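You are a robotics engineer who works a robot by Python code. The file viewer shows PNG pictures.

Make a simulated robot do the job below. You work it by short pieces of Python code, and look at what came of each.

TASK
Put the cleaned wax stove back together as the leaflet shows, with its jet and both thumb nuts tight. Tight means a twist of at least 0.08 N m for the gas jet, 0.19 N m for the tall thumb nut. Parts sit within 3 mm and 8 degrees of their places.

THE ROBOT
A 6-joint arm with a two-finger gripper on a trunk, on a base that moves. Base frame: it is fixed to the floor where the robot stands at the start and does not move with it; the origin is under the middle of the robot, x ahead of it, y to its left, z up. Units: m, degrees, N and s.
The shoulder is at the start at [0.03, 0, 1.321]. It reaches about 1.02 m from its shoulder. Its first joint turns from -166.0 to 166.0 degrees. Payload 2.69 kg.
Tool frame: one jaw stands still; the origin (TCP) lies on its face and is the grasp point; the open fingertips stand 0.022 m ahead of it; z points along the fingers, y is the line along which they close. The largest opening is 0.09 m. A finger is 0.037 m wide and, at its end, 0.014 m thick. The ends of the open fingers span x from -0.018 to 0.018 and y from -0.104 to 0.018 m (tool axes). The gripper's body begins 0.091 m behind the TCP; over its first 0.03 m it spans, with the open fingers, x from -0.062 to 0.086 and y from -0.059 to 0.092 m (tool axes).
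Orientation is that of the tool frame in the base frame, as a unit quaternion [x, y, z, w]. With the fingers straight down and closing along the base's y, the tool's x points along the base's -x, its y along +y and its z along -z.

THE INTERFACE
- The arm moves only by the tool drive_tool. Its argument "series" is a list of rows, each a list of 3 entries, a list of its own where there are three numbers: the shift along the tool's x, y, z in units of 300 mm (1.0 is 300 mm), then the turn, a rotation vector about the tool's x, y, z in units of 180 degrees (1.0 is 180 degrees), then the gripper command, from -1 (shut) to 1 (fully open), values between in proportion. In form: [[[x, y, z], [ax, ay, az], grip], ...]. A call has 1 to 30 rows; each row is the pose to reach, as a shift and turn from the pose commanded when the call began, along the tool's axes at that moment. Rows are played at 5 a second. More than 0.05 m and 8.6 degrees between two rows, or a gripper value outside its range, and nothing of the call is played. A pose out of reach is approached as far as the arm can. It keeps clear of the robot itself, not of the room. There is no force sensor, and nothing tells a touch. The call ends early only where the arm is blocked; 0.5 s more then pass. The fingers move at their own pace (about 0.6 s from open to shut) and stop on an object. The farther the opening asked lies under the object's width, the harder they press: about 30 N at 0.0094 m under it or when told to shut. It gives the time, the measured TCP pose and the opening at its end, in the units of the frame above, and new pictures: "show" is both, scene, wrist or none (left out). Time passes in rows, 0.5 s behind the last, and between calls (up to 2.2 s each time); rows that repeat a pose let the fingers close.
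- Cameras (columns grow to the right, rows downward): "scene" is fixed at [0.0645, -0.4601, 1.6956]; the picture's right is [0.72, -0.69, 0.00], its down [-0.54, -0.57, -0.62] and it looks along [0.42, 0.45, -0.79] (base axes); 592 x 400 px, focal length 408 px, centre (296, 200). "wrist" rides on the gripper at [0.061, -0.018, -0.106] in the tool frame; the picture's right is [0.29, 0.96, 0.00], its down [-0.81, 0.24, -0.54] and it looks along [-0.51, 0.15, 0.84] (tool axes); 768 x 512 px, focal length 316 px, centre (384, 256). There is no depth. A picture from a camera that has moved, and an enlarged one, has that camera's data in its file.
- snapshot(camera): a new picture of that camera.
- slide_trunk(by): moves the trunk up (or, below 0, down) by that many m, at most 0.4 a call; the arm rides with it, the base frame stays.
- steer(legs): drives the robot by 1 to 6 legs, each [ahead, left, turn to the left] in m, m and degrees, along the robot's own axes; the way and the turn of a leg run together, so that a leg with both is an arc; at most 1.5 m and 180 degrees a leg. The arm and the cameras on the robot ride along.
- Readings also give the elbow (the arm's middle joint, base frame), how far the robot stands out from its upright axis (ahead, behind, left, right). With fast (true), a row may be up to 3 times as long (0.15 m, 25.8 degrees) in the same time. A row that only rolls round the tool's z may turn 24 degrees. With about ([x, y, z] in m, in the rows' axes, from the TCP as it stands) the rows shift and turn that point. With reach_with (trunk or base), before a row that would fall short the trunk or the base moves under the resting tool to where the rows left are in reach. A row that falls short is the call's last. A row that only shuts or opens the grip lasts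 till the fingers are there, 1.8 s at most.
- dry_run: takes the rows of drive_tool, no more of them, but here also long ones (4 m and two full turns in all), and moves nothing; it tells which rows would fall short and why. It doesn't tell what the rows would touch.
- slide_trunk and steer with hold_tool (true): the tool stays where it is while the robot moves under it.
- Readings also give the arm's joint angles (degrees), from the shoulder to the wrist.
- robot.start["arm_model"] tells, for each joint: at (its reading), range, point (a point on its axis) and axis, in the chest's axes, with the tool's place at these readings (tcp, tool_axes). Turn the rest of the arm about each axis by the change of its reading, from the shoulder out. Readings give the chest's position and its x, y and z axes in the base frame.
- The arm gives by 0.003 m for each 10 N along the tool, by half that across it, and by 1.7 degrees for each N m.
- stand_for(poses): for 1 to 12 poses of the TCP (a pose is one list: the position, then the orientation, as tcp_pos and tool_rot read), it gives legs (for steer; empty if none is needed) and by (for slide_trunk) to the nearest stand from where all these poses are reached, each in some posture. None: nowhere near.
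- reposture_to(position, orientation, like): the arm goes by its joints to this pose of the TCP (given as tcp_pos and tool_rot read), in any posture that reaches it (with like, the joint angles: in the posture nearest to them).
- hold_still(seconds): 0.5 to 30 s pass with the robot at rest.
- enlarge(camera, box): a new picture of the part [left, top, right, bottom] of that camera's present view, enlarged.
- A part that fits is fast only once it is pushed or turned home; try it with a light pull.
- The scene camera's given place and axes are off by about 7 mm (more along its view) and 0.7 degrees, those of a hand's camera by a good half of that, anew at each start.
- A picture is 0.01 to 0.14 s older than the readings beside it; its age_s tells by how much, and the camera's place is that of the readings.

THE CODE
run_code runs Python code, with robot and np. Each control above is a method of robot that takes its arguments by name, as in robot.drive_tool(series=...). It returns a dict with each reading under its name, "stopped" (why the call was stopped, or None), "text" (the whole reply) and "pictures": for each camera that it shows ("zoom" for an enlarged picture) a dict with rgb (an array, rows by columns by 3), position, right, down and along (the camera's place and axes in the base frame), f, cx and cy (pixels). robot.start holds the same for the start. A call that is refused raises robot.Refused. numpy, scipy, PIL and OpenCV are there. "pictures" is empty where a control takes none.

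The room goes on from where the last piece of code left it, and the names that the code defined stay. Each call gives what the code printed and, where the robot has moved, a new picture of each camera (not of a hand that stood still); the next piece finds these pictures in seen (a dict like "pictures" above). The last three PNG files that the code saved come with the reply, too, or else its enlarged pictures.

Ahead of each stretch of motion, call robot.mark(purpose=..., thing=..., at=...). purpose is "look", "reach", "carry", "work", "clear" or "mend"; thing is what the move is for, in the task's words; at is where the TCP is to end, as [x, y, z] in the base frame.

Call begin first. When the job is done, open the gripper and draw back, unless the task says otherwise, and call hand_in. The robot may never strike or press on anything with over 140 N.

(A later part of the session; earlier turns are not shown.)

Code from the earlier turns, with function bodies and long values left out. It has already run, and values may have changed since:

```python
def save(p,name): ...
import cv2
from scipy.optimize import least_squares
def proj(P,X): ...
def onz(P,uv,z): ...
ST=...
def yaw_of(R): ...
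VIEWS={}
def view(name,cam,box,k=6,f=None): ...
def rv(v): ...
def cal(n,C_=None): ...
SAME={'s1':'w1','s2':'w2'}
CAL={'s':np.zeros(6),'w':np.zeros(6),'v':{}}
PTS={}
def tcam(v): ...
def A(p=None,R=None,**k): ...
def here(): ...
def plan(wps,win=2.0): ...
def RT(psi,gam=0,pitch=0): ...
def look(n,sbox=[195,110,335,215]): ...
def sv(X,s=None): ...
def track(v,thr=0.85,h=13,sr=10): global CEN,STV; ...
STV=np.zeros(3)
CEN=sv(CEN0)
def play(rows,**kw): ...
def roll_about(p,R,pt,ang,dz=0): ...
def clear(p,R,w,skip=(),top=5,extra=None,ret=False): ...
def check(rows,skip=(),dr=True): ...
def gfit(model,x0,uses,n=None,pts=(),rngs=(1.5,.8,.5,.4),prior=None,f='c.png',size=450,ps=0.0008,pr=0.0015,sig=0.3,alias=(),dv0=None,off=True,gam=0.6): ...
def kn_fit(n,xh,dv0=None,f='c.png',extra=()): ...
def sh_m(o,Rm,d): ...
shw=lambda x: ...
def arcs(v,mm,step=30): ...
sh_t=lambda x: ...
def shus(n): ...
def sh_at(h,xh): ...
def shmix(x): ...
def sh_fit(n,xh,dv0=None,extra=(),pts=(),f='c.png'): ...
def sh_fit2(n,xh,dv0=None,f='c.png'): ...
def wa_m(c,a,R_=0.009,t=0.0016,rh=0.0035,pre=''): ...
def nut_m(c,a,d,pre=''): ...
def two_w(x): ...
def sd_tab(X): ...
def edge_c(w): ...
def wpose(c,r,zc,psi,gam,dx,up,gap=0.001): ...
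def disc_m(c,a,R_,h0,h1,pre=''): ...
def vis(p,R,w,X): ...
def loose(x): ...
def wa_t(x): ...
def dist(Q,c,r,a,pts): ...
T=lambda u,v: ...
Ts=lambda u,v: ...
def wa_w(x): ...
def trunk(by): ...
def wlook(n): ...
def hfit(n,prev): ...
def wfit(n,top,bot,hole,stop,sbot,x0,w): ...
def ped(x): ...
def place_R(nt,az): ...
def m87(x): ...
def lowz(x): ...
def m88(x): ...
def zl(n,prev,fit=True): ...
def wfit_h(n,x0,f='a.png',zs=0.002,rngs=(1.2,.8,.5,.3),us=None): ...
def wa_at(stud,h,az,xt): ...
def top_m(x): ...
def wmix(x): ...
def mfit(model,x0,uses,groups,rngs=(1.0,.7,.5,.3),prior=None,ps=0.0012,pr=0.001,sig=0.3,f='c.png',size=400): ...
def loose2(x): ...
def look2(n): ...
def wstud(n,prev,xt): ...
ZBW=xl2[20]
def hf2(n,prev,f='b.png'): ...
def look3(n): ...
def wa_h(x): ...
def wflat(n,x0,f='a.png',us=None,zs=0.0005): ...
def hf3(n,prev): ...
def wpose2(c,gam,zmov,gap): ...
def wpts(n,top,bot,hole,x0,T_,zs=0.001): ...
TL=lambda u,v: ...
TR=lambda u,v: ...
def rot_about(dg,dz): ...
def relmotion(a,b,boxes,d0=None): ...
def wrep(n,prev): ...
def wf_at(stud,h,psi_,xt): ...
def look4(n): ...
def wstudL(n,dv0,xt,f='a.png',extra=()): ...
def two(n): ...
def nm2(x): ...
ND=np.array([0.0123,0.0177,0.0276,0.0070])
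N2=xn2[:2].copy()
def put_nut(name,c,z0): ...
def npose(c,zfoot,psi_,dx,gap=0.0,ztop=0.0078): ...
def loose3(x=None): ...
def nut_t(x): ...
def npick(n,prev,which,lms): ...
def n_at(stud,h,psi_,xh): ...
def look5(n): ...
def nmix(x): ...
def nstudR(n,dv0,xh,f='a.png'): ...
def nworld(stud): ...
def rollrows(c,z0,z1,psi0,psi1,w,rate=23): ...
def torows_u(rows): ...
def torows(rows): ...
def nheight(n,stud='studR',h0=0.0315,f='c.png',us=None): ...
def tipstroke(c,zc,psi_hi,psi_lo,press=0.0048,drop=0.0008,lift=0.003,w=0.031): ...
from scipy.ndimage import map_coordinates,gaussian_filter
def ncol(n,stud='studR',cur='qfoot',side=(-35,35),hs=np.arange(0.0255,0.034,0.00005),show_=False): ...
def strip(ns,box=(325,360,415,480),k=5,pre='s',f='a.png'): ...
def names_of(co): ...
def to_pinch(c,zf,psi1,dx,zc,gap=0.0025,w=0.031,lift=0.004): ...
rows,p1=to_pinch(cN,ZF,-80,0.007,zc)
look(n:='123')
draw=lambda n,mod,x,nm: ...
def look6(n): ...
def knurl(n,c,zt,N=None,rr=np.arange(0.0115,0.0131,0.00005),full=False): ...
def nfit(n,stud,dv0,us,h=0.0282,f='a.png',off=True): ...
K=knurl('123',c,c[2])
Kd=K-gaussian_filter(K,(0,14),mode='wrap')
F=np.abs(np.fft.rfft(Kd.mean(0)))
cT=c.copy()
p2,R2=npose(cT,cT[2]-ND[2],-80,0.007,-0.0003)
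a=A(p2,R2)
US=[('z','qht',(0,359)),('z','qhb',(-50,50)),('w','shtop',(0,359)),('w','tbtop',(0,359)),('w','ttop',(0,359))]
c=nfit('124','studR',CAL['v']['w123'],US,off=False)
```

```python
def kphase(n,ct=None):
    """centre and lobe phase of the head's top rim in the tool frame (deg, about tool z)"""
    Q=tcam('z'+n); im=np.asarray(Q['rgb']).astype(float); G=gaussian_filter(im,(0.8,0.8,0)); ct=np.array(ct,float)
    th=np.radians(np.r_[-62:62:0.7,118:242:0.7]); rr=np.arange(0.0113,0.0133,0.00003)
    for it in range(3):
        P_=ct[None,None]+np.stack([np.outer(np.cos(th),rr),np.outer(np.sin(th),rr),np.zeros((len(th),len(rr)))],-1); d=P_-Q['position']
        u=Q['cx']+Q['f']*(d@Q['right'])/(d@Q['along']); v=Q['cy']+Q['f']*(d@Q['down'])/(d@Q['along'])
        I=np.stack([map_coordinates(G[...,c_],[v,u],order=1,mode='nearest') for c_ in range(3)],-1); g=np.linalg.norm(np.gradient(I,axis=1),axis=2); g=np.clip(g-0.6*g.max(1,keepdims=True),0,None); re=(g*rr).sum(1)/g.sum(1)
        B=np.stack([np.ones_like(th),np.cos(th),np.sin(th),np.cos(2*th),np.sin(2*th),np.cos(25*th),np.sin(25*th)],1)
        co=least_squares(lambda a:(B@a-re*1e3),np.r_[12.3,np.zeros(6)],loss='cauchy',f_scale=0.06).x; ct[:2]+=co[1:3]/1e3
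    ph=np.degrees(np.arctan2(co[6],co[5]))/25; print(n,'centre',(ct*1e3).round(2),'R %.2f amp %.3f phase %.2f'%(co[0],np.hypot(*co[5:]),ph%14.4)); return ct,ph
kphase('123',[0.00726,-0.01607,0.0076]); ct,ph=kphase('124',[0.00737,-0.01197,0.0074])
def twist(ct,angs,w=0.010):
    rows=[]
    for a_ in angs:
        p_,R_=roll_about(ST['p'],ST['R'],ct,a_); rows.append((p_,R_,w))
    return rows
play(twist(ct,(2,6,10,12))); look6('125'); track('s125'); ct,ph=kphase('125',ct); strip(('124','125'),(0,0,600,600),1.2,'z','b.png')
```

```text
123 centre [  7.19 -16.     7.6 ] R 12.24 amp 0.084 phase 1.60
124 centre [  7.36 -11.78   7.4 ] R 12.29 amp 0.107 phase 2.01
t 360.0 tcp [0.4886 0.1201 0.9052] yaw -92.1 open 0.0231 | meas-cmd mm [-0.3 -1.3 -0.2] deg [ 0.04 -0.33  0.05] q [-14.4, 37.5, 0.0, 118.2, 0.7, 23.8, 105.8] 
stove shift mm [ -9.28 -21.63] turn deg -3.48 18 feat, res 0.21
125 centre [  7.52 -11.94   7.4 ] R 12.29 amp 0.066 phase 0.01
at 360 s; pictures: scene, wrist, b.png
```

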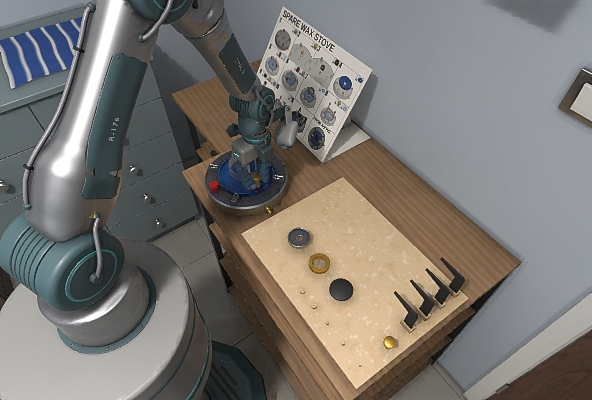

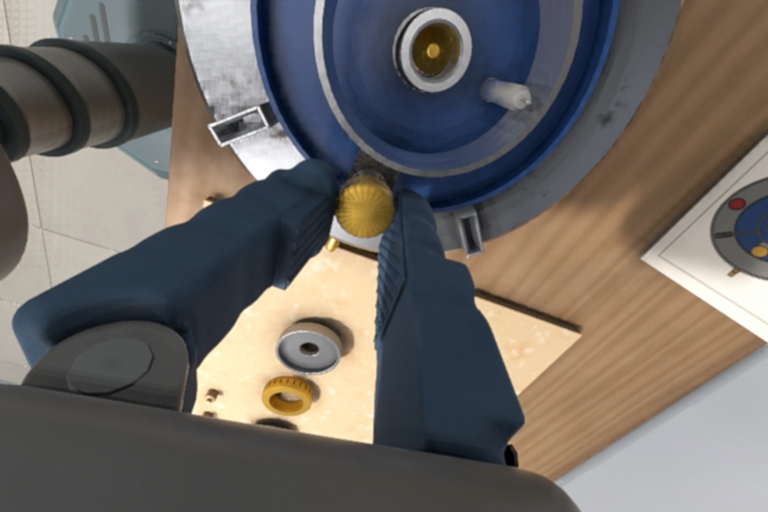

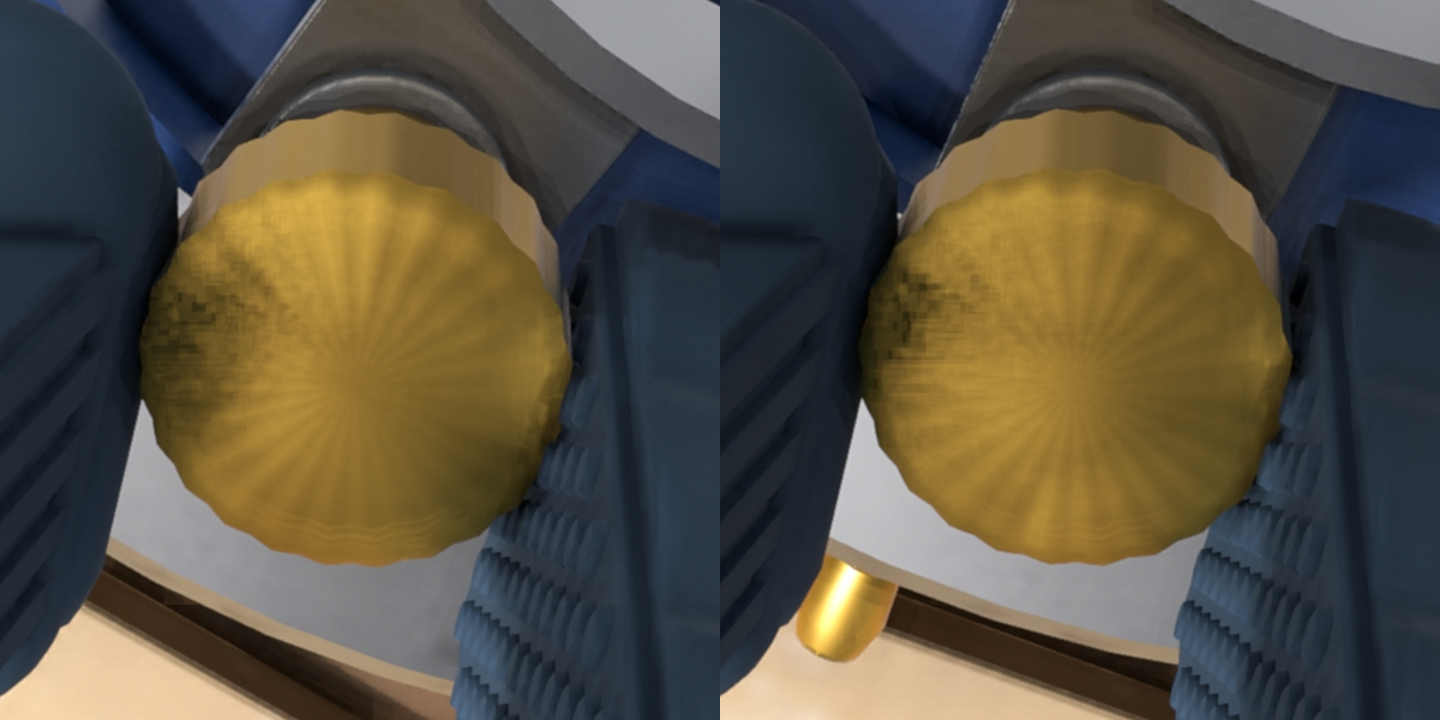

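```python
play(twist(ct,(2,6,10,12))); look6('126'); track('s126'); ct,ph=kphase('126',ct); strip(('125','126'),(0,0,600,600),1.2,'z','b.png')
```

```text
t 361.0 tcp [0.4867 0.1165 0.9053] yaw -103.6 open 0.0231 | meas-cmd mm [-0.3 -2.6 -0. ] deg [ 0.18 -0.24  0.51] q [-14.1, 37.3, 0.0, 118.6, 1.2, 23.5, 116.6] 
stove shift mm [ -9.25 -21.65] turn deg -3.49 18 feat, res 0.21
126 centre [  7.6 -12.    7.4] R 12.30 amp 0.047 phase 13.51
at 361 s; pictures: scene, wrist, b.png
```

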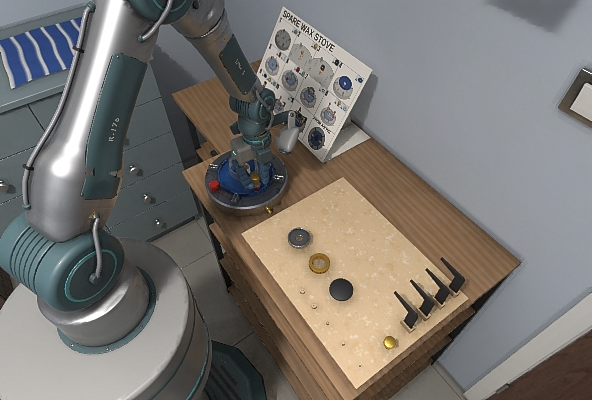

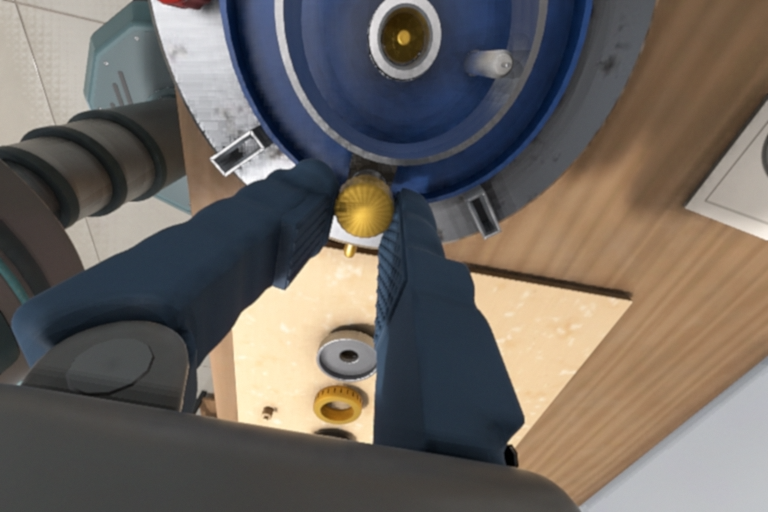

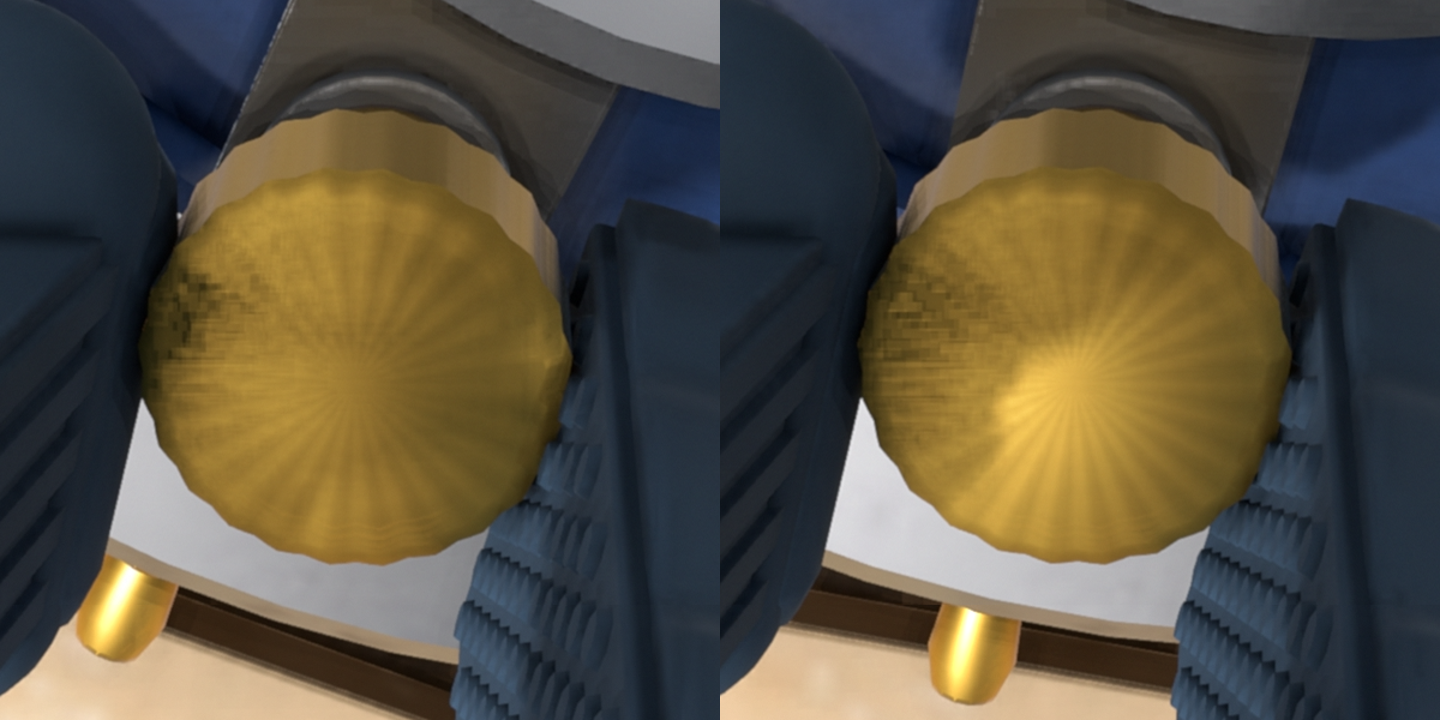

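```python
play(twist(ct,(2,6,10,12))); look6('127'); track('s127'); ct,ph=kphase('127',ct); strip(('126','127'),(0,0,600,600),1.2,'z','b.png')
```

```text
t 362.2 tcp [0.4846 0.1133 0.906 ] yaw -116.0 open 0.0231 | meas-cmd mm [-0.1 -4.   0.7] deg [-0.12 -0.08  0.17] q [-14.1, 37.2, 0.0, 118.9, 0.3, 23.6, 129.9] 
stove shift mm [ -9.27 -21.66] turn deg -3.50 18 feat, res 0.18
127 centre [  7.79 -11.92   7.4 ] R 12.31 amp 0.069 phase 12.69
at 362 s; pictures: scene, wrist, b.png
```

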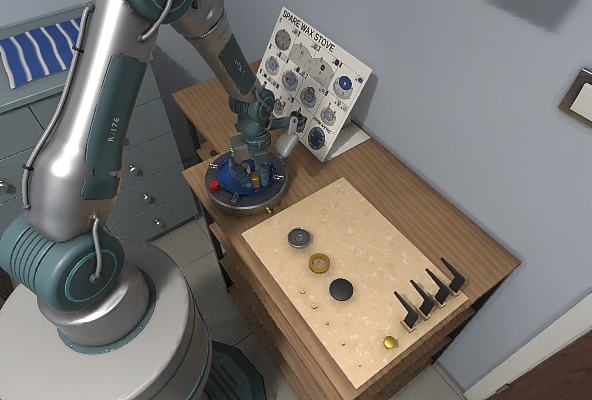

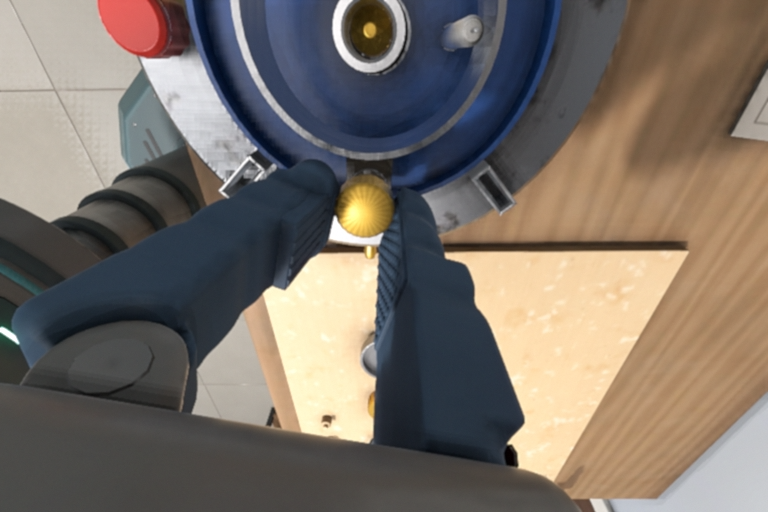

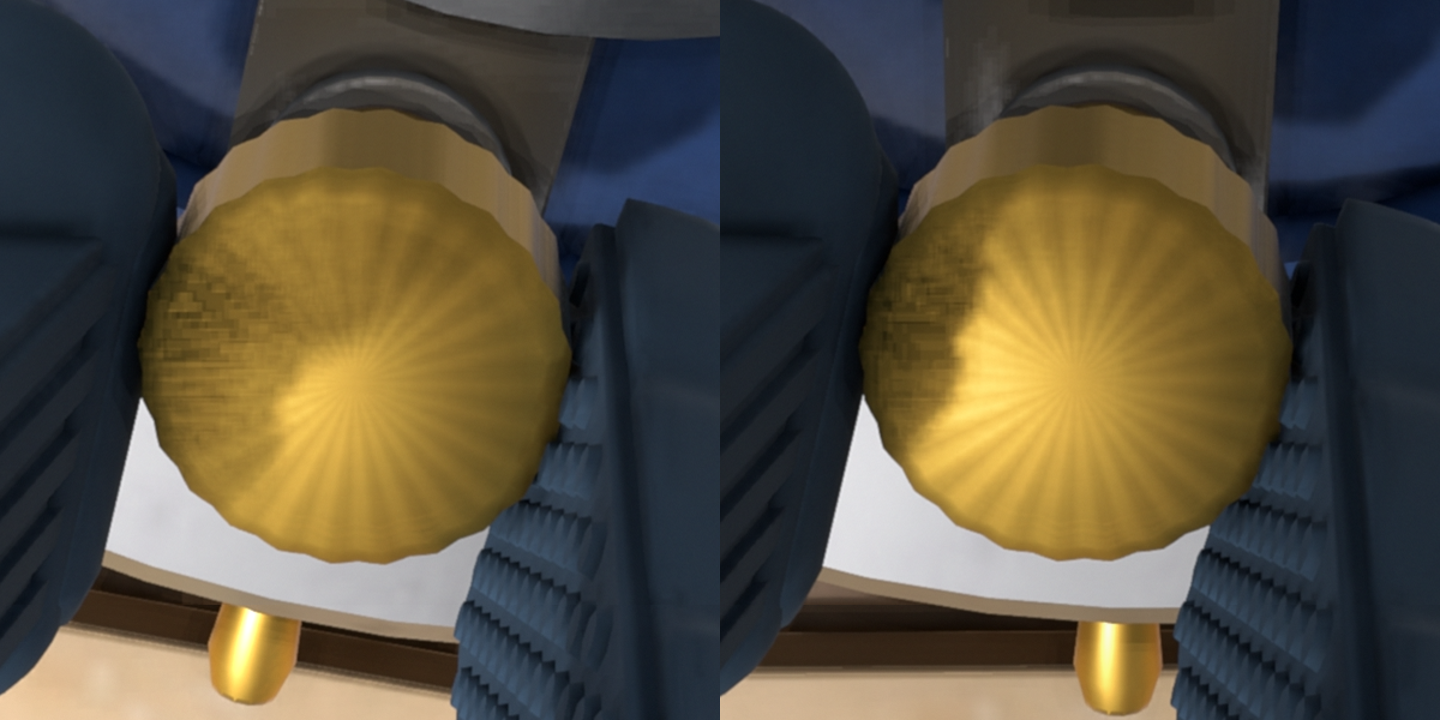

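```python
def wrel(a,b,verbose=True):
    """pose change of the hand between two wrist views (same or near command), from the background"""
    G=lambda v:cv2.cvtColor(np.asarray(VIEWS[v]['rgb']).astype(np.uint8),cv2.COLOR_RGB2GRAY)
    ga,gb=G(a),G(b); Qa=cal(a); k_=ga.shape[1]/768
    mask=np.full(ga.shape,255,np.uint8); cv2.fillPoly(mask,[(np.array([(0,280),(130,195),(260,140),(350,140),(440,180),(490,260),(545,420),(768,470),(768,512),(0,512)])*k_).astype(np.int32)],0)
    pts=cv2.goodFeaturesToTrack(ga,300,0.01,25,mask=mask,blockSize=9)
    nb,st,err=cv2.calcOpticalFlowPyrLK(ga,gb,pts,None,winSize=(41,41),maxLevel=3); bk,st2,_=cv2.calcOpticalFlowPyrLK(gb,ga,nb,None,winSize=(41,41),maxLevel=3)
    ok=(st[:,0]==1)&(np.linalg.norm(bk-pts,axis=2)[:,0]<0.3); pa,pb=pts[ok,0].astype(float),nb[ok,0].astype(float); X=[]
    for q in pa:
        x=onz(Qa,q,0.855)
        if np.linalg.norm(x[:2]-CEN[:2])>0.112:
            x=onz(Qa,q,0.803)
            if x[0]<0.36 or x[1]>0.36: x=onz(Qa,q,0.3)
        X.append(x)
    X=np.array(X); p0,R0_=Qa['tool']
    def f(d):
        Y=(X-p0-d[:3])@rv(d[3:])+p0; e=Y-Qa['position']; u=Qa['cx']+Qa['f']*(e@Qa['right'])/(e@Qa['along']); v=Qa['cy']+Qa['f']*(e@Qa['down'])/(e@Qa['along'])
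        return (np.c_[u,v]-pb).ravel()
    s=least_squares(f,np.zeros(6),x_scale=1e-3,loss='cauchy',f_scale=0.4)
    print(len(X),'pts res %.2f'%np.median(np.abs(s.fun)),'shift in tool mm',(R0_.T@s.x[:3]*1e3).round(2),'turn about tool axes deg',np.degrees(R0_.T@s.x[3:]).round(3)); return s.x
CAL['v']['w127']=CAL['v']['w124']
play([(ST['p'],ST['R'],0.031)]*2); look6('128'); wrel('w127','w128'); kphase('128',ct);
```

```text
t 362.9 tcp [0.485  0.1132 0.9064] yaw -116.2 open 0.0313 | meas-cmd mm [ 0.3 -4.1  1.1] deg [-0.28 -0.04 -0.09] q [-14.1, 37.2, 0.0, 118.9, 0.1, 23.6, 130.3] 
126 pts res 0.52 shift in tool mm [ 0.25  0.43 -0.57] turn about tool axes deg [-0.052 -0.211  0.234]
128 centre [  7.84 -12.38   7.4 ] R 12.23 amp 0.041 phase 12.31
at 363 s; pictures: scene, wrist, 3499_zoom.png, 3501_zoom.png, 3502_zoom.png
```

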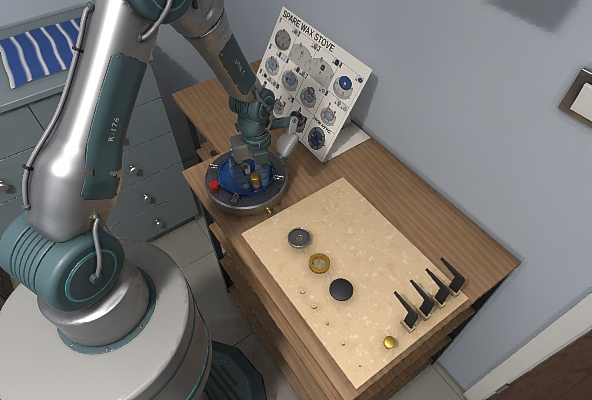

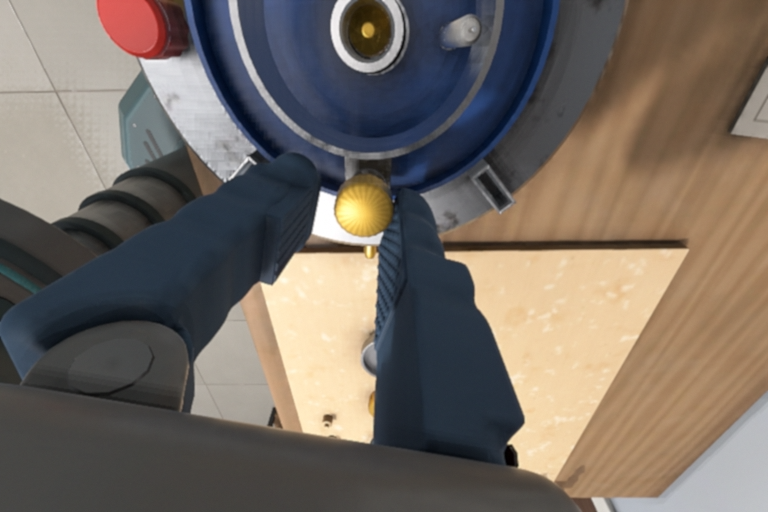

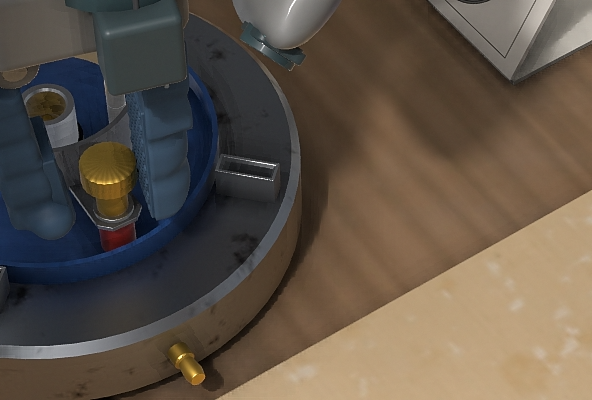

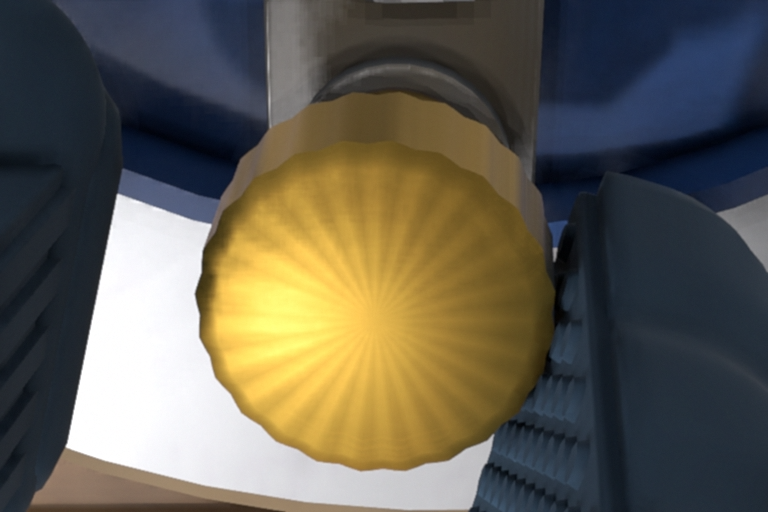

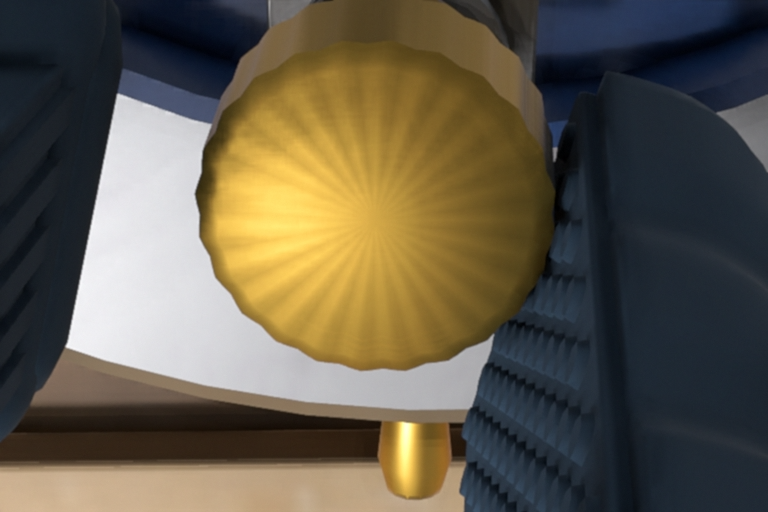

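```python
def regrip(c,zf,psi0,psi1,dx,gap=0.0022):
    rows=[]; m=int(np.ceil(abs(psi1-psi0)/7.8))
    a=A(*npose(c,zf,psi0,dx,gap)); rows.append((a['p'],a['R'],0.031))
    for s_ in np.linspace(0,1,m+1)[1:]:
        a=A(*npose(c,zf,psi0+(psi1-psi0)*s_,dx,gap)); rows.append((a['p'],a['R'],0.031))
    a=A(*npose(c,zf,psi1,dx,-0.0003)); rows+=[(a['p'],a['R'],w_) for w_ in (0.031,0.0265,0.021,0.010,0.010)]
    return rows
cT=np.r_[sv(PTS['studR'])[:2]+[-0.0001,-0.0001],CEN[2]+0.0281+ND[2]]
play(regrip(cT,cT[2]-ND[2],-116,-81,0.007)); look6('129'); track('s129'); ct,ph=kphase('129',[0.0073,-0.0119,0.0074]); save(VIEWS['z129'],'a.png')
```

```text
t 365.8 tcp [0.4896 0.1227 0.9074] yaw -81.2 open 0.0232 | meas-cmd mm [-0.2 -0.9  2.1] deg [ 0.01 -0.54 -0.09] q [-14.7, 37.5, 0.0, 118.0, 0.8, 23.7, 95.0] 
stove shift mm [ -9.22 -21.72] turn deg -3.53 19 feat, res 0.20
129 centre [  6.85 -11.88   7.4 ] R 12.21 amp 0.094 phase 3.36
at 366 s; pictures: scene, wrist, a.png
```

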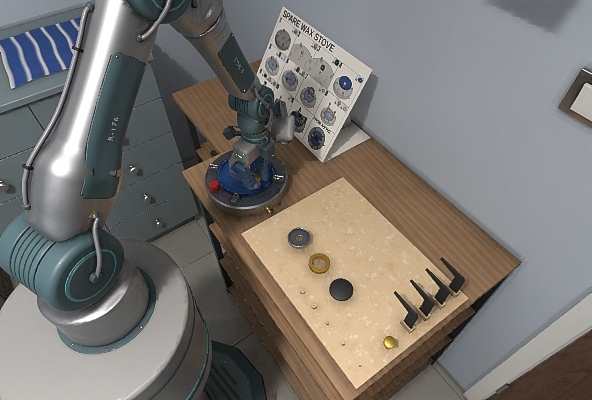

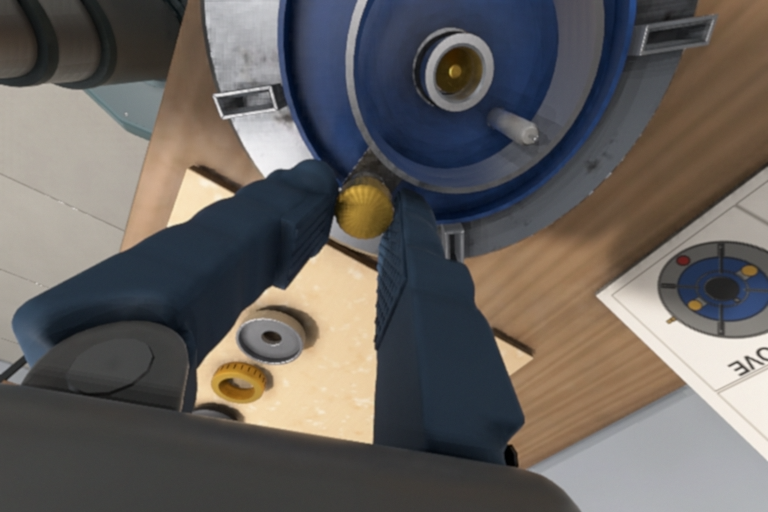

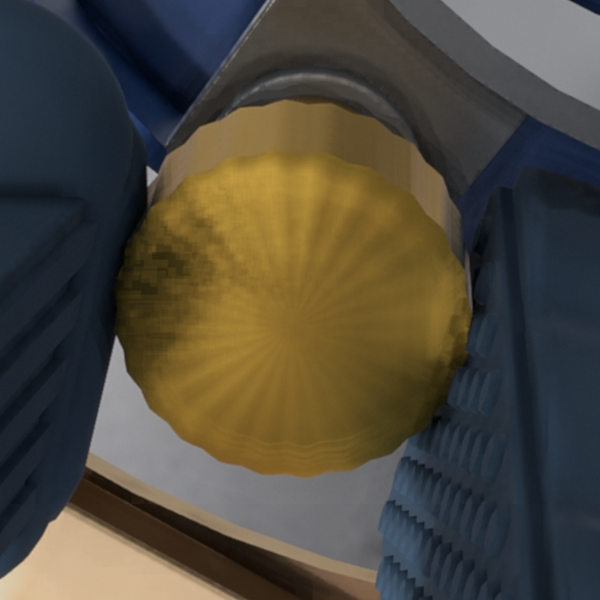

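```python
def tighten(k0,ct,ph,steps=(12,12,11)):
    for i,a_ in enumerate(steps):
        s0=STV.copy(); play(twist(ct,(2.5,a_*0.5,a_-2.5,a_))); n=str(k0+i); look6(n); track('s'+n); ct,p2=kphase(n,ct); lag=(ph-p2+1.2)%14.4-1.2; ph=p2
        print('   lag %.1f of %.0f; stove turned %.2f'%(lag,a_,np.degrees(STV[2]-s0[2])))
        if lag>a_*0.6 or abs(np.degrees(STV[2]-s0[2]))>1.5: break
    return n,ct,ph
n,ct,ph=tighten(130,ct,ph); strip(('129',n),(0,0,600,600),1.2,'z','b.png')
```

```text
t 367.0 tcp [0.489  0.118  0.9063] yaw -92.8 open 0.0232 | meas-cmd mm [ 0.5 -3.   1. ] deg [ 0.12 -0.26  0.32] q [-14.4, 37.4, 0.0, 118.2, 1.0, 23.8, 106.3] 
stove shift mm [ -9.28 -21.63] turn deg -3.47 18 feat, res 0.20
130 centre [  6.92 -12.02   7.4 ] R 12.23 amp 0.046 phase 1.98
   lag 1.4 of 12; stove turned 0.06
t 368.1 tcp [0.4857 0.1183 0.9067] yaw -104.6 open 0.0232 | meas-cmd mm [-0.9 -0.5  1.4] deg [ 0.07 -0.48  0.52] q [-14.2, 37.2, 0.0, 118.7, 0.9, 23.4, 118.0] 
stove shift mm [ -9.28 -21.67] turn deg -3.50 18 feat, res 0.23
131 centre [  6.94 -12.03   7.4 ] R 12.24 amp 0.009 phase 0.31
   lag 1.7 of 12; stove turned -0.02
t 369.1 tcp [0.4854 0.1157 0.9074] yaw -115.6 open 0.0237 | meas-cmd mm [ 0.8 -1.4  2.1] deg [-0.   -0.27  0.58] q [-14.1, 37.1, 0.0, 119.0, 0.9, 23.2, 128.8] 
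stove shift mm [ -9.2  -21.69] turn deg -3.54 18 feat, res 0.18
132 centre [  7.22 -12.08   7.4 ] R 12.23 amp 0.038 phase 0.41
   lag -0.1 of 11; stove turned -0.04
at 369 s; pictures: scene, wrist, b.png
```

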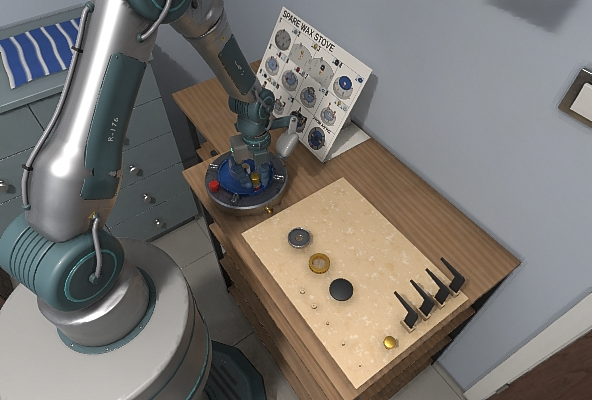

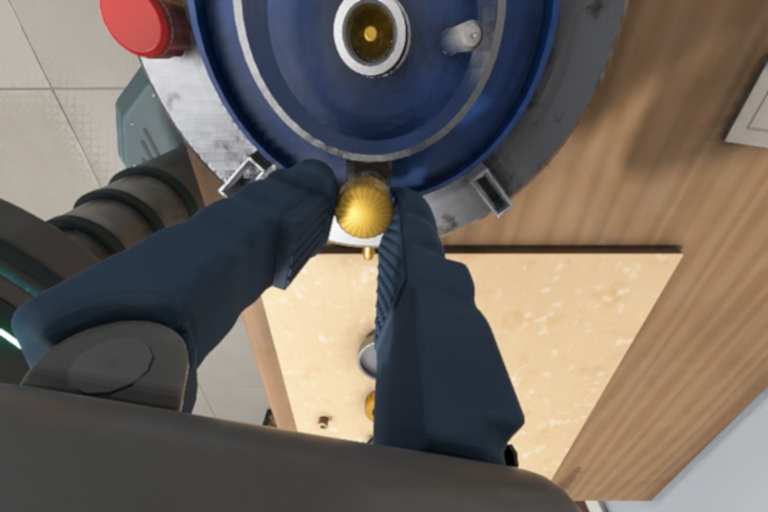

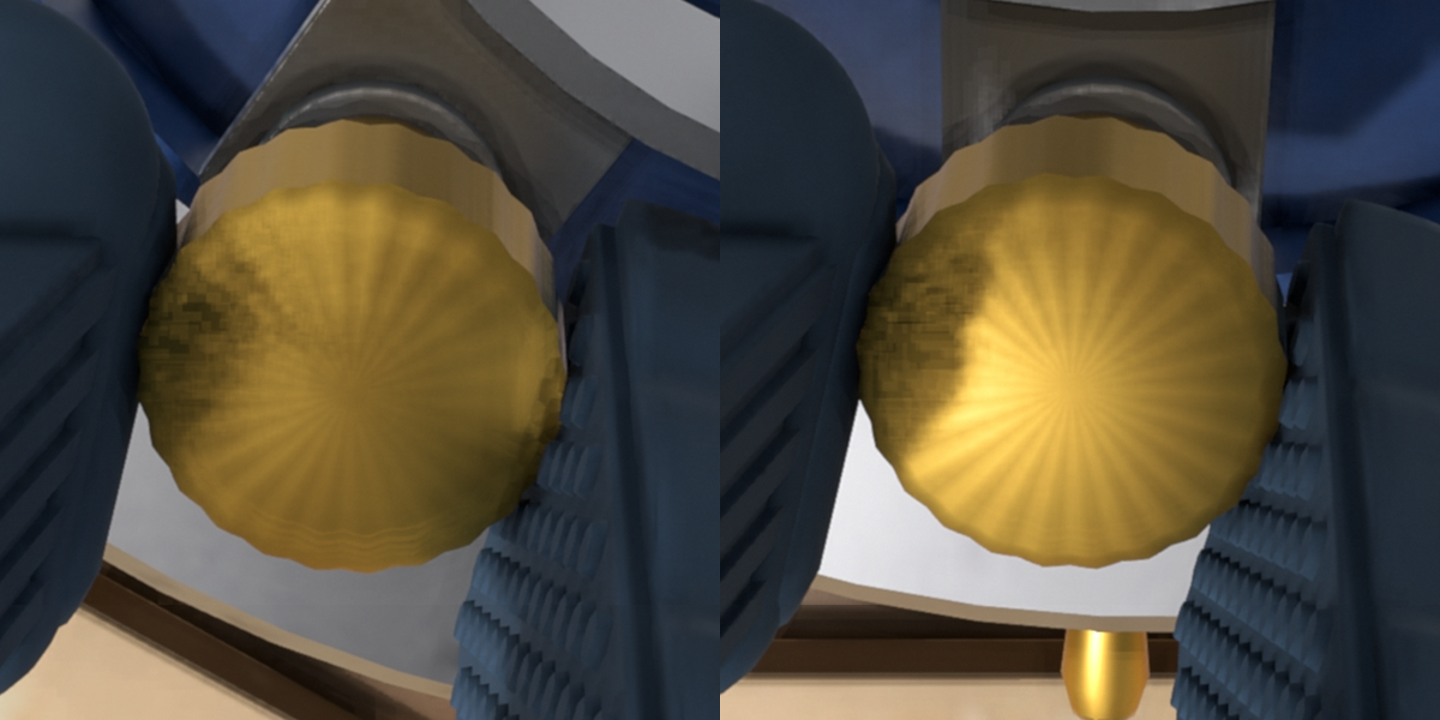

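```python
def rim(n,ct):
    Q=tcam('z'+n); im=np.asarray(Q['rgb']).astype(float); G=gaussian_filter(im,(0.8,0.8,0)); ct=np.array(ct,float)
    th=np.radians(np.r_[-62:62:0.7,118:242:0.7]); rr=np.arange(0.0113,0.0133,0.00003)
    P_=ct[None,None]+np.stack([np.outer(np.cos(th),rr),np.outer(np.sin(th),rr),np.zeros((len(th),len(rr)))],-1); d=P_-Q['position']
    u=Q['cx']+Q['f']*(d@Q['right'])/(d@Q['along']); v=Q['cy']+Q['f']*(d@Q['down'])/(d@Q['along'])
    I=np.stack([map_coordinates(G[...,c_],[v,u],order=1,mode='nearest') for c_ in range(3)],-1); g=np.linalg.norm(np.gradient(I,axis=1),axis=2); g=np.clip(g-0.6*g.max(1,keepdims=True),0,None); re=(g*rr).sum(1)/g.sum(1)*1e3
    h=len(th)//2; re=np.r_[re[:h]-gaussian_filter(re[:h],14),re[h:]-gaussian_filter(re[h:],14)]; return th,np.clip(re,-.2,.2),h
CT={'123':[7.19,-16,7.6],'124':[7.36,-11.78,7.4],'125':[7.52,-11.94,7.4],'126':[7.6,-12,7.4],'127':[7.79,-11.92,7.4],'128':[7.84,-12.38,7.4],'129':[6.85,-11.88,7.4],'130':[6.92,-12.02,7.4],'131':[6.94,-12.03,7.4],'132':[7.22,-12.08,7.4]}
for n_,c_ in CT.items():
    th,re,h=rim(n_,np.array(c_)/1e3); amp=[abs((re*np.exp(1j*m*th)).mean())*2 for m in range(21,30)]
    f1=(re[:h]*np.exp(24j*th[:h])).mean()*2; f2=(re[h:]*np.exp(24j*th[h:])).mean()*2
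    print(n_,np.round(amp,2),'| near %.2f %.1f  far %.2f %.1f'%(abs(f1),np.degrees(np.angle(f1))/24%15,abs(f2),np.degrees(np.angle(f2))/24%15))
```

```text
123 [0.03 0.08 0.01 0.1  0.03 0.03 0.01 0.02 0.01] | near 0.08 9.6  far 0.12 9.2
124 [0.03 0.05 0.03 0.09 0.04 0.05 0.01 0.02 0.03] | near 0.08 7.5  far 0.12 9.5
125 [0.03 0.04 0.02 0.1  0.01 0.07 0.02 0.01 0.01] | near 0.08 6.8  far 0.12 7.4
126 [0.02 0.03 0.02 0.1  0.01 0.07 0.02 0.02 0.01] | near 0.08 6.7  far 0.12 6.7
127 [0.01 0.03 0.02 0.04 0.05 0.06 0.05 0.01 0.  ] | near 0.05 6.9  far 0.05 3.5
128 [0.01 0.05 0.02 0.11 0.02 0.05 0.02 0.02 0.01] | near 0.10 5.1  far 0.13 5.3
129 [0.01 0.05 0.03 0.11 0.01 0.05 0.   0.03 0.01] | near 0.10 10.0  far 0.12 10.8
130 [0.02 0.05 0.02 0.1  0.03 0.05 0.01 0.01 0.02] | near 0.10 11.2  far 0.12 9.9
131 [0.02 0.05 0.03 0.1  0.03 0.06 0.02 0.01 0.01] | near 0.09 11.0  far 0.12 9.8
132 [0.02 0.04 0.04 0.09 0.01 0.08 0.03 0.02 0.01] | near 0.07 8.0  far 0.12 8.1
at 369 s; pictures: none, as the robot has not moved
```

```python
def kphase(n,ct):
    Q=tcam('z'+n); im=np.asarray(Q['rgb']).astype(float); G=gaussian_filter(im,(0.8,0.8,0)); ct=np.array(ct,float)
    th=np.radians(np.r_[-62:62:0.7,118:242:0.7]); rr=np.arange(0.0113,0.0133,0.00003)
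    for it in range(3):
        P_=ct[None,None]+np.stack([np.outer(np.cos(th),rr),np.outer(np.sin(th),rr),np.zeros((len(th),len(rr)))],-1); d=P_-Q['position']
        u=Q['cx']+Q['f']*(d@Q['right'])/(d@Q['along']); v=Q['cy']+Q['f']*(d@Q['down'])/(d@Q['along'])
        I=np.stack([map_coordinates(G[...,c_],[v,u],order=1,mode='nearest') for c_ in range(3)],-1); g=np.linalg.norm(np.gradient(I,axis=1),axis=2); g=np.clip(g-0.6*g.max(1,keepdims=True),0,None); re=(g*rr).sum(1)/g.sum(1)
        B=np.stack([np.ones_like(th),np.cos(th),np.sin(th),np.cos(2*th),np.sin(2*th),np.cos(24*th),np.sin(24*th)],1)
        co=least_squares(lambda a:(B@a-re*1e3),np.r_[12.3,np.zeros(6)],loss='cauchy',f_scale=0.06).x; ct[:2]+=co[1:3]/1e3
    ph=np.degrees(np.arctan2(co[6],co[5]))/24%15; print(n,'centre',(ct*1e3).round(2),'R %.2f amp %.3f phase %.2f'%(co[0],np.hypot(*co[5:]),ph)); return ct,ph
def tighten(k0,ct,ph,steps=(12,12,11)):
    for i,a_ in enumerate(steps):
        s0=STV.copy(); play(twist(ct,(2.5,a_*0.5,a_-2.5,a_))); n=str(k0+i); look6(n); track('s'+n); ct,p2=kphase(n,ct); lag=(ph-p2+1.5)%15-1.5; ph=p2
        print('   lag %.1f of %.0f; stove turned %.2f'%(lag,a_,np.degrees(STV[2]-s0[2])))
        if lag>a_*0.6 or abs(np.degrees(STV[2]-s0[2]))>1.5: break
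    return n,ct,ph
for n_,c_ in CT.items(): kphase(n_,np.array(c_)/1e3)
CAL['v']['w132']=CAL['v']['w124']
play([(ST['p'],ST['R'],0.031)]*2); look6('133'); wrel('w132','w133'); kphase('133',ct); save(VIEWS['z133'],'a.png')
```

```text
123 centre [  7.26 -16.07   7.6 ] R 12.26 amp 0.125 phase 8.98
124 centre [  7.41 -11.9    7.4 ] R 12.28 amp 0.123 phase 8.73
125 centre [  7.52 -11.95   7.4 ] R 12.29 amp 0.127 phase 7.39
126 centre [  7.6  -11.99   7.4 ] R 12.30 amp 0.125 phase 6.87
127 centre [  6.89 -11.55   7.4 ] R 12.24 amp 0.125 phase 5.43
128 centre [  7.84 -12.36   7.4 ] R 12.24 amp 0.125 phase 5.22
129 centre [  6.88 -12.01   7.4 ] R 12.20 amp 0.125 phase 10.24
130 centre [  6.92 -12.03   7.4 ] R 12.22 amp 0.124 phase 9.96
131 centre [  6.94 -12.03   7.4 ] R 12.23 amp 0.121 phase 9.96
132 centre [  7.21 -12.07   7.4 ] R 12.22 amp 0.123 phase 8.32
t 370.1 tcp [0.4856 0.1154 0.9074] yaw -116.2 open 0.0303 | meas-cmd mm [ 1.  -1.7  2.1] deg [-0.04 -0.43 -0.09] q [-14.1, 37.0, 0.0, 119.1, 0.7, 23.1, 129.7] 
96 pts res 0.58 shift in tool mm [-0.13  0.38 -0.09] turn about tool axes deg [-0.097  0.022  0.916]
133 centre [  7.16 -12.51   7.4 ] R 12.23 amp 0.122 phase 7.77
at 370 s; pictures: scene, wrist, a.png
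```

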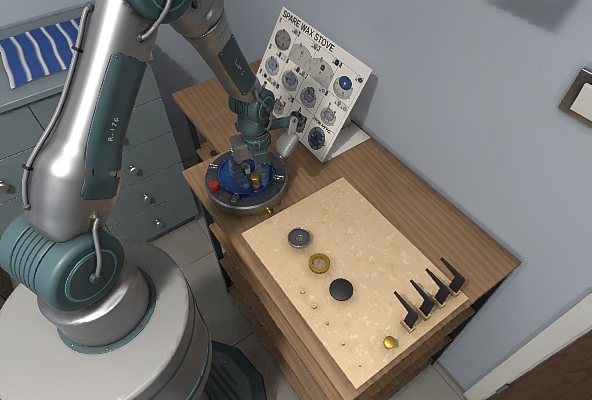

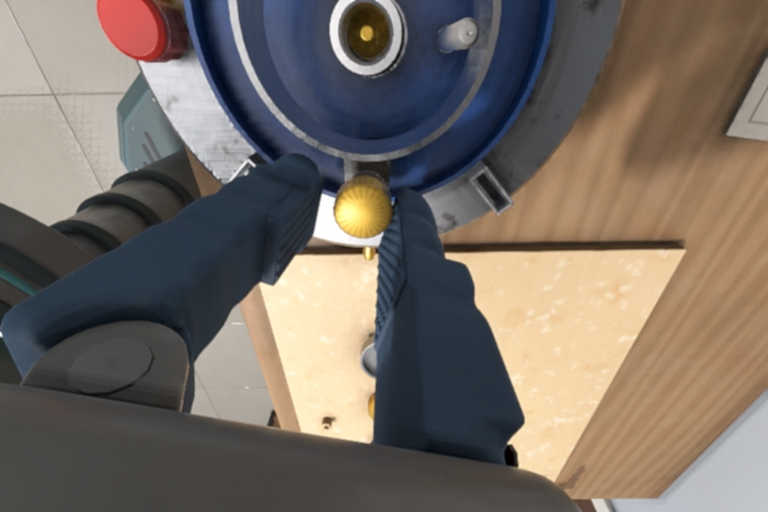

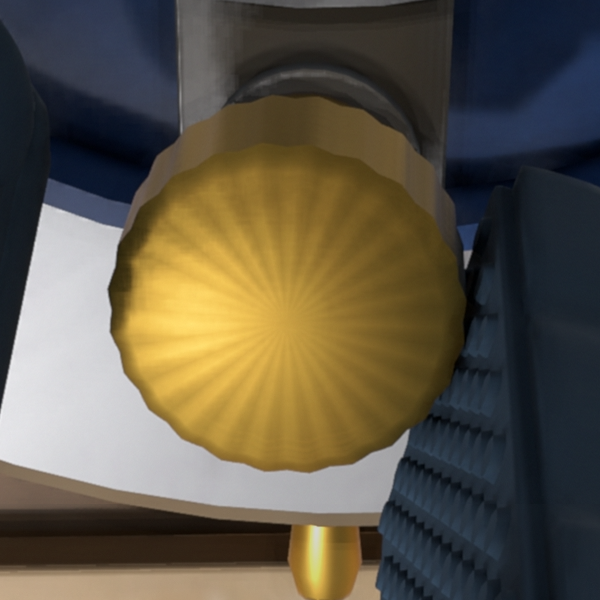

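```python
for n_ in range(125,134): CAL['v']['w%d'%n_]=CAL['v']['w124']
for a_,b_ in (('124','129'),('125','130'),('126','131'),('127','132'),('128','133'),('133','132'),('128','127')):
    print(a_,b_,'cmd turn %.2f'%(yaw_of(VIEWS['w'+a_]['cmd'][1])-yaw_of(VIEWS['w'+b_]['cmd'][1])),end=' '); wrel('w'+a_,'w'+b_)
for n_ in ('122','128','133'): print(n_,'%.2f'%(ncol(n_)*1e3),'%.2f'%(ncol(n_,cur='qht',side=(-150,-120))*1e3))
```

```text
124 129 cmd turn 1.00 80 pts res 0.67 shift in tool mm [ 0.99 -0.25 -0.69] turn about tool axes deg [-0.055  0.026  1.001]
125 130 cmd turn 1.00 106 pts res 0.44 shift in tool mm [ 0.8   0.01 -0.74] turn about tool axes deg [0.025 0.096 0.691]
126 131 cmd turn 1.00 89 pts res 0.35 shift in tool mm [ 0.8  -0.14 -0.74] turn about tool axes deg [-0.185 -0.033  0.981]
127 132 cmd turn 0.00 113 pts res 0.55 shift in tool mm [ 0.95  0.11 -0.6 ] turn about tool axes deg [-0.136  0.366 -0.601]
128 133 cmd turn 0.00 120 pts res 0.34 shift in tool mm [ 0.77  0.03 -0.25] turn about tool axes deg [-0.213  0.44   0.044]
133 132 cmd turn 0.00 126 pts res 0.60 shift in tool mm [ 0.12 -0.4   0.08] turn about tool axes deg [ 0.087 -0.027 -0.913]
128 127 cmd turn 0.00 121 pts res 0.40 shift in tool mm [-0.09 -0.41  0.45] turn about tool axes deg [ 0.038  0.061 -0.26 ]
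122 28.16 28.24
128 27.64 28.24
133 27.60 28.19
at 370 s; pictures: none, as the robot has not moved
```

```python
put_nut('nutR',cT,cT[2]-ND[2])
PS=-92; pg,Rg=npose(np.r_[N2[:2],0],ZBW,PS,-0.0062,0.003); ph_=pg+[0,0,0.020]
pa,Ra=here(); p_1=pa+Ra[:,1]*0.002
rows=plan([A(p_1+[0,0,0.004],Ra,n=0.7),A(np.r_[p_1[:2],0.94],Ra,v=0.025),A([0.470,0.03,0.945],RT(-112)),A([0.43,-0.30,0.905],RT(-95)),A(ph_+[0,0,0.025],Rg),A(ph_,Rg,v=0.018,w=0.032)],win=1.6)
check(rows,skip=('studR',)); print(pg,ph_)
for ps in range(-70,-135,-8):
    p,R=npose(sv(PTS['studL']),CEN[2]+0.028,ps,-0.0062); print(ps,end=' '); clear(p,R,0.0234,skip=('studL',),top=3)
print(vis(*npose(sv(PTS['studL']),CEN[2]+0.042,-92,-0.0062),0.0234,[sv(PTS['studL']),sv(PTS['studL'])+[0,0,0.025]]))
```

```text
17 rows; q min [-14.  30.   0. 103.   0.  24.  49.] max [ 43.  48.   0. 125.   1.  31. 130.] end [ 43.  48.   0. 103.   0.  29.  49.] max step [6. 3. 0. 5. 0. 2. 8.] err 0.0
path: nutR/fixed -0.9 @0.2  ring/tip 5.4 @0.2  nut2/fixed 6.4 @17.0  tabs/fixed 14.9 @0.2  spR/fixed 17.8 @0.2  sup0/fixed 26.3 @17.0  trayw/fixed 29.1 @0.2
every row is in reach
[ 0.4312 -0.3697  0.845 ] [ 0.4312 -0.3697  0.865 ]
-70 ring/tip -3.1  tabs/fixed 14.7  spL/fixed 17.8
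-78 ring/tip -0.4  tabs/fixed 14.7  spL/fixed 17.8
-86 ring/tip 2.6  tabs/fixed 14.7  spL/fixed 17.8
-94 ring/tip 5.8  tabs/fixed 14.8  spL/fixed 17.8
-102 ring/tip 9.0  tabs/fixed 14.9  spL/fixed 17.8
-110 ring/fixed 7.8  tabs/fixed 14.7  spL/fixed 17.8
-118 ring/fixed 5.7  tabs/fixed 14.7  spL/fixed 17.8
-126 ring/fixed 2.7  tabs/fixed 14.7  spL/fixed 17.8
-134 ring/fixed -0.3  tabs/fixed 14.7  spL/fixed 17.8
['tip 10', 'mpad 9']
at 370 s; pictures: scene, wrist
```

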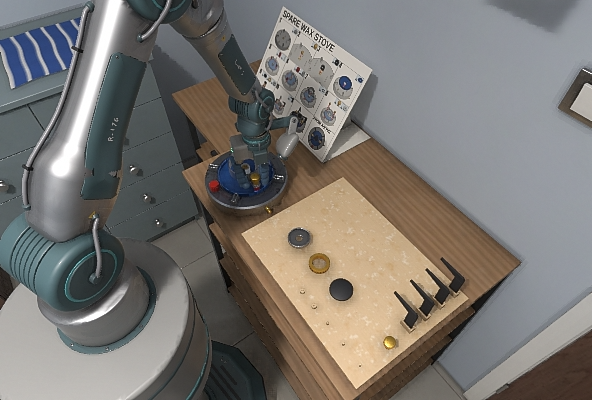

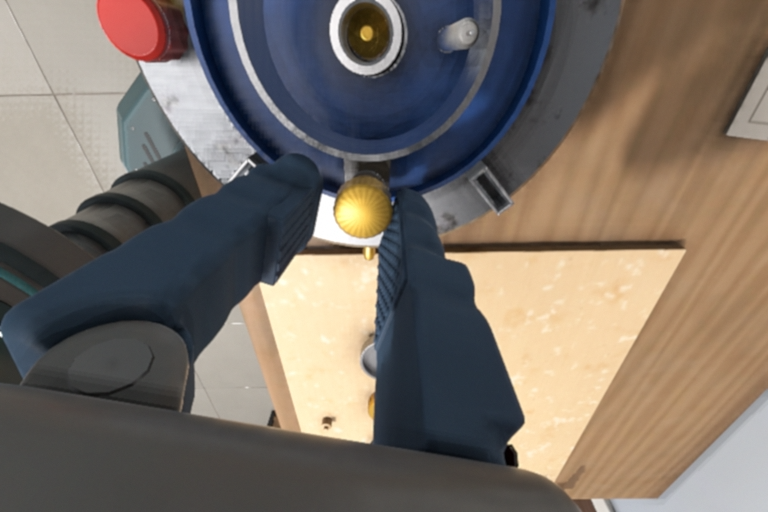

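```python
robot.mark(purpose='reach',thing='second thumb nut',at=[float(v) for v in pg])
play(rows); look(n:='134'); view('z134','wrist',[315,170,415,280],6); SAME['z134']='w134'; track('s134'); save(VIEWS['z134'],'a.png'); save(VIEWS['s134'],'b.png')
```

```text
t 374.8 tcp [ 0.4303 -0.3705  0.8652] yaw -92.1 open 0.0315 | meas-cmd mm [ 0.3 -1.5  1. ] deg [ 0.21 -0.01  0.05] q [43.1, 48.1, 0.0, 103.0, 1.2, 29.2, 48.0] 
stove: too few features 4
at 375 s; pictures: scene, wrist, a.png, b.png
```

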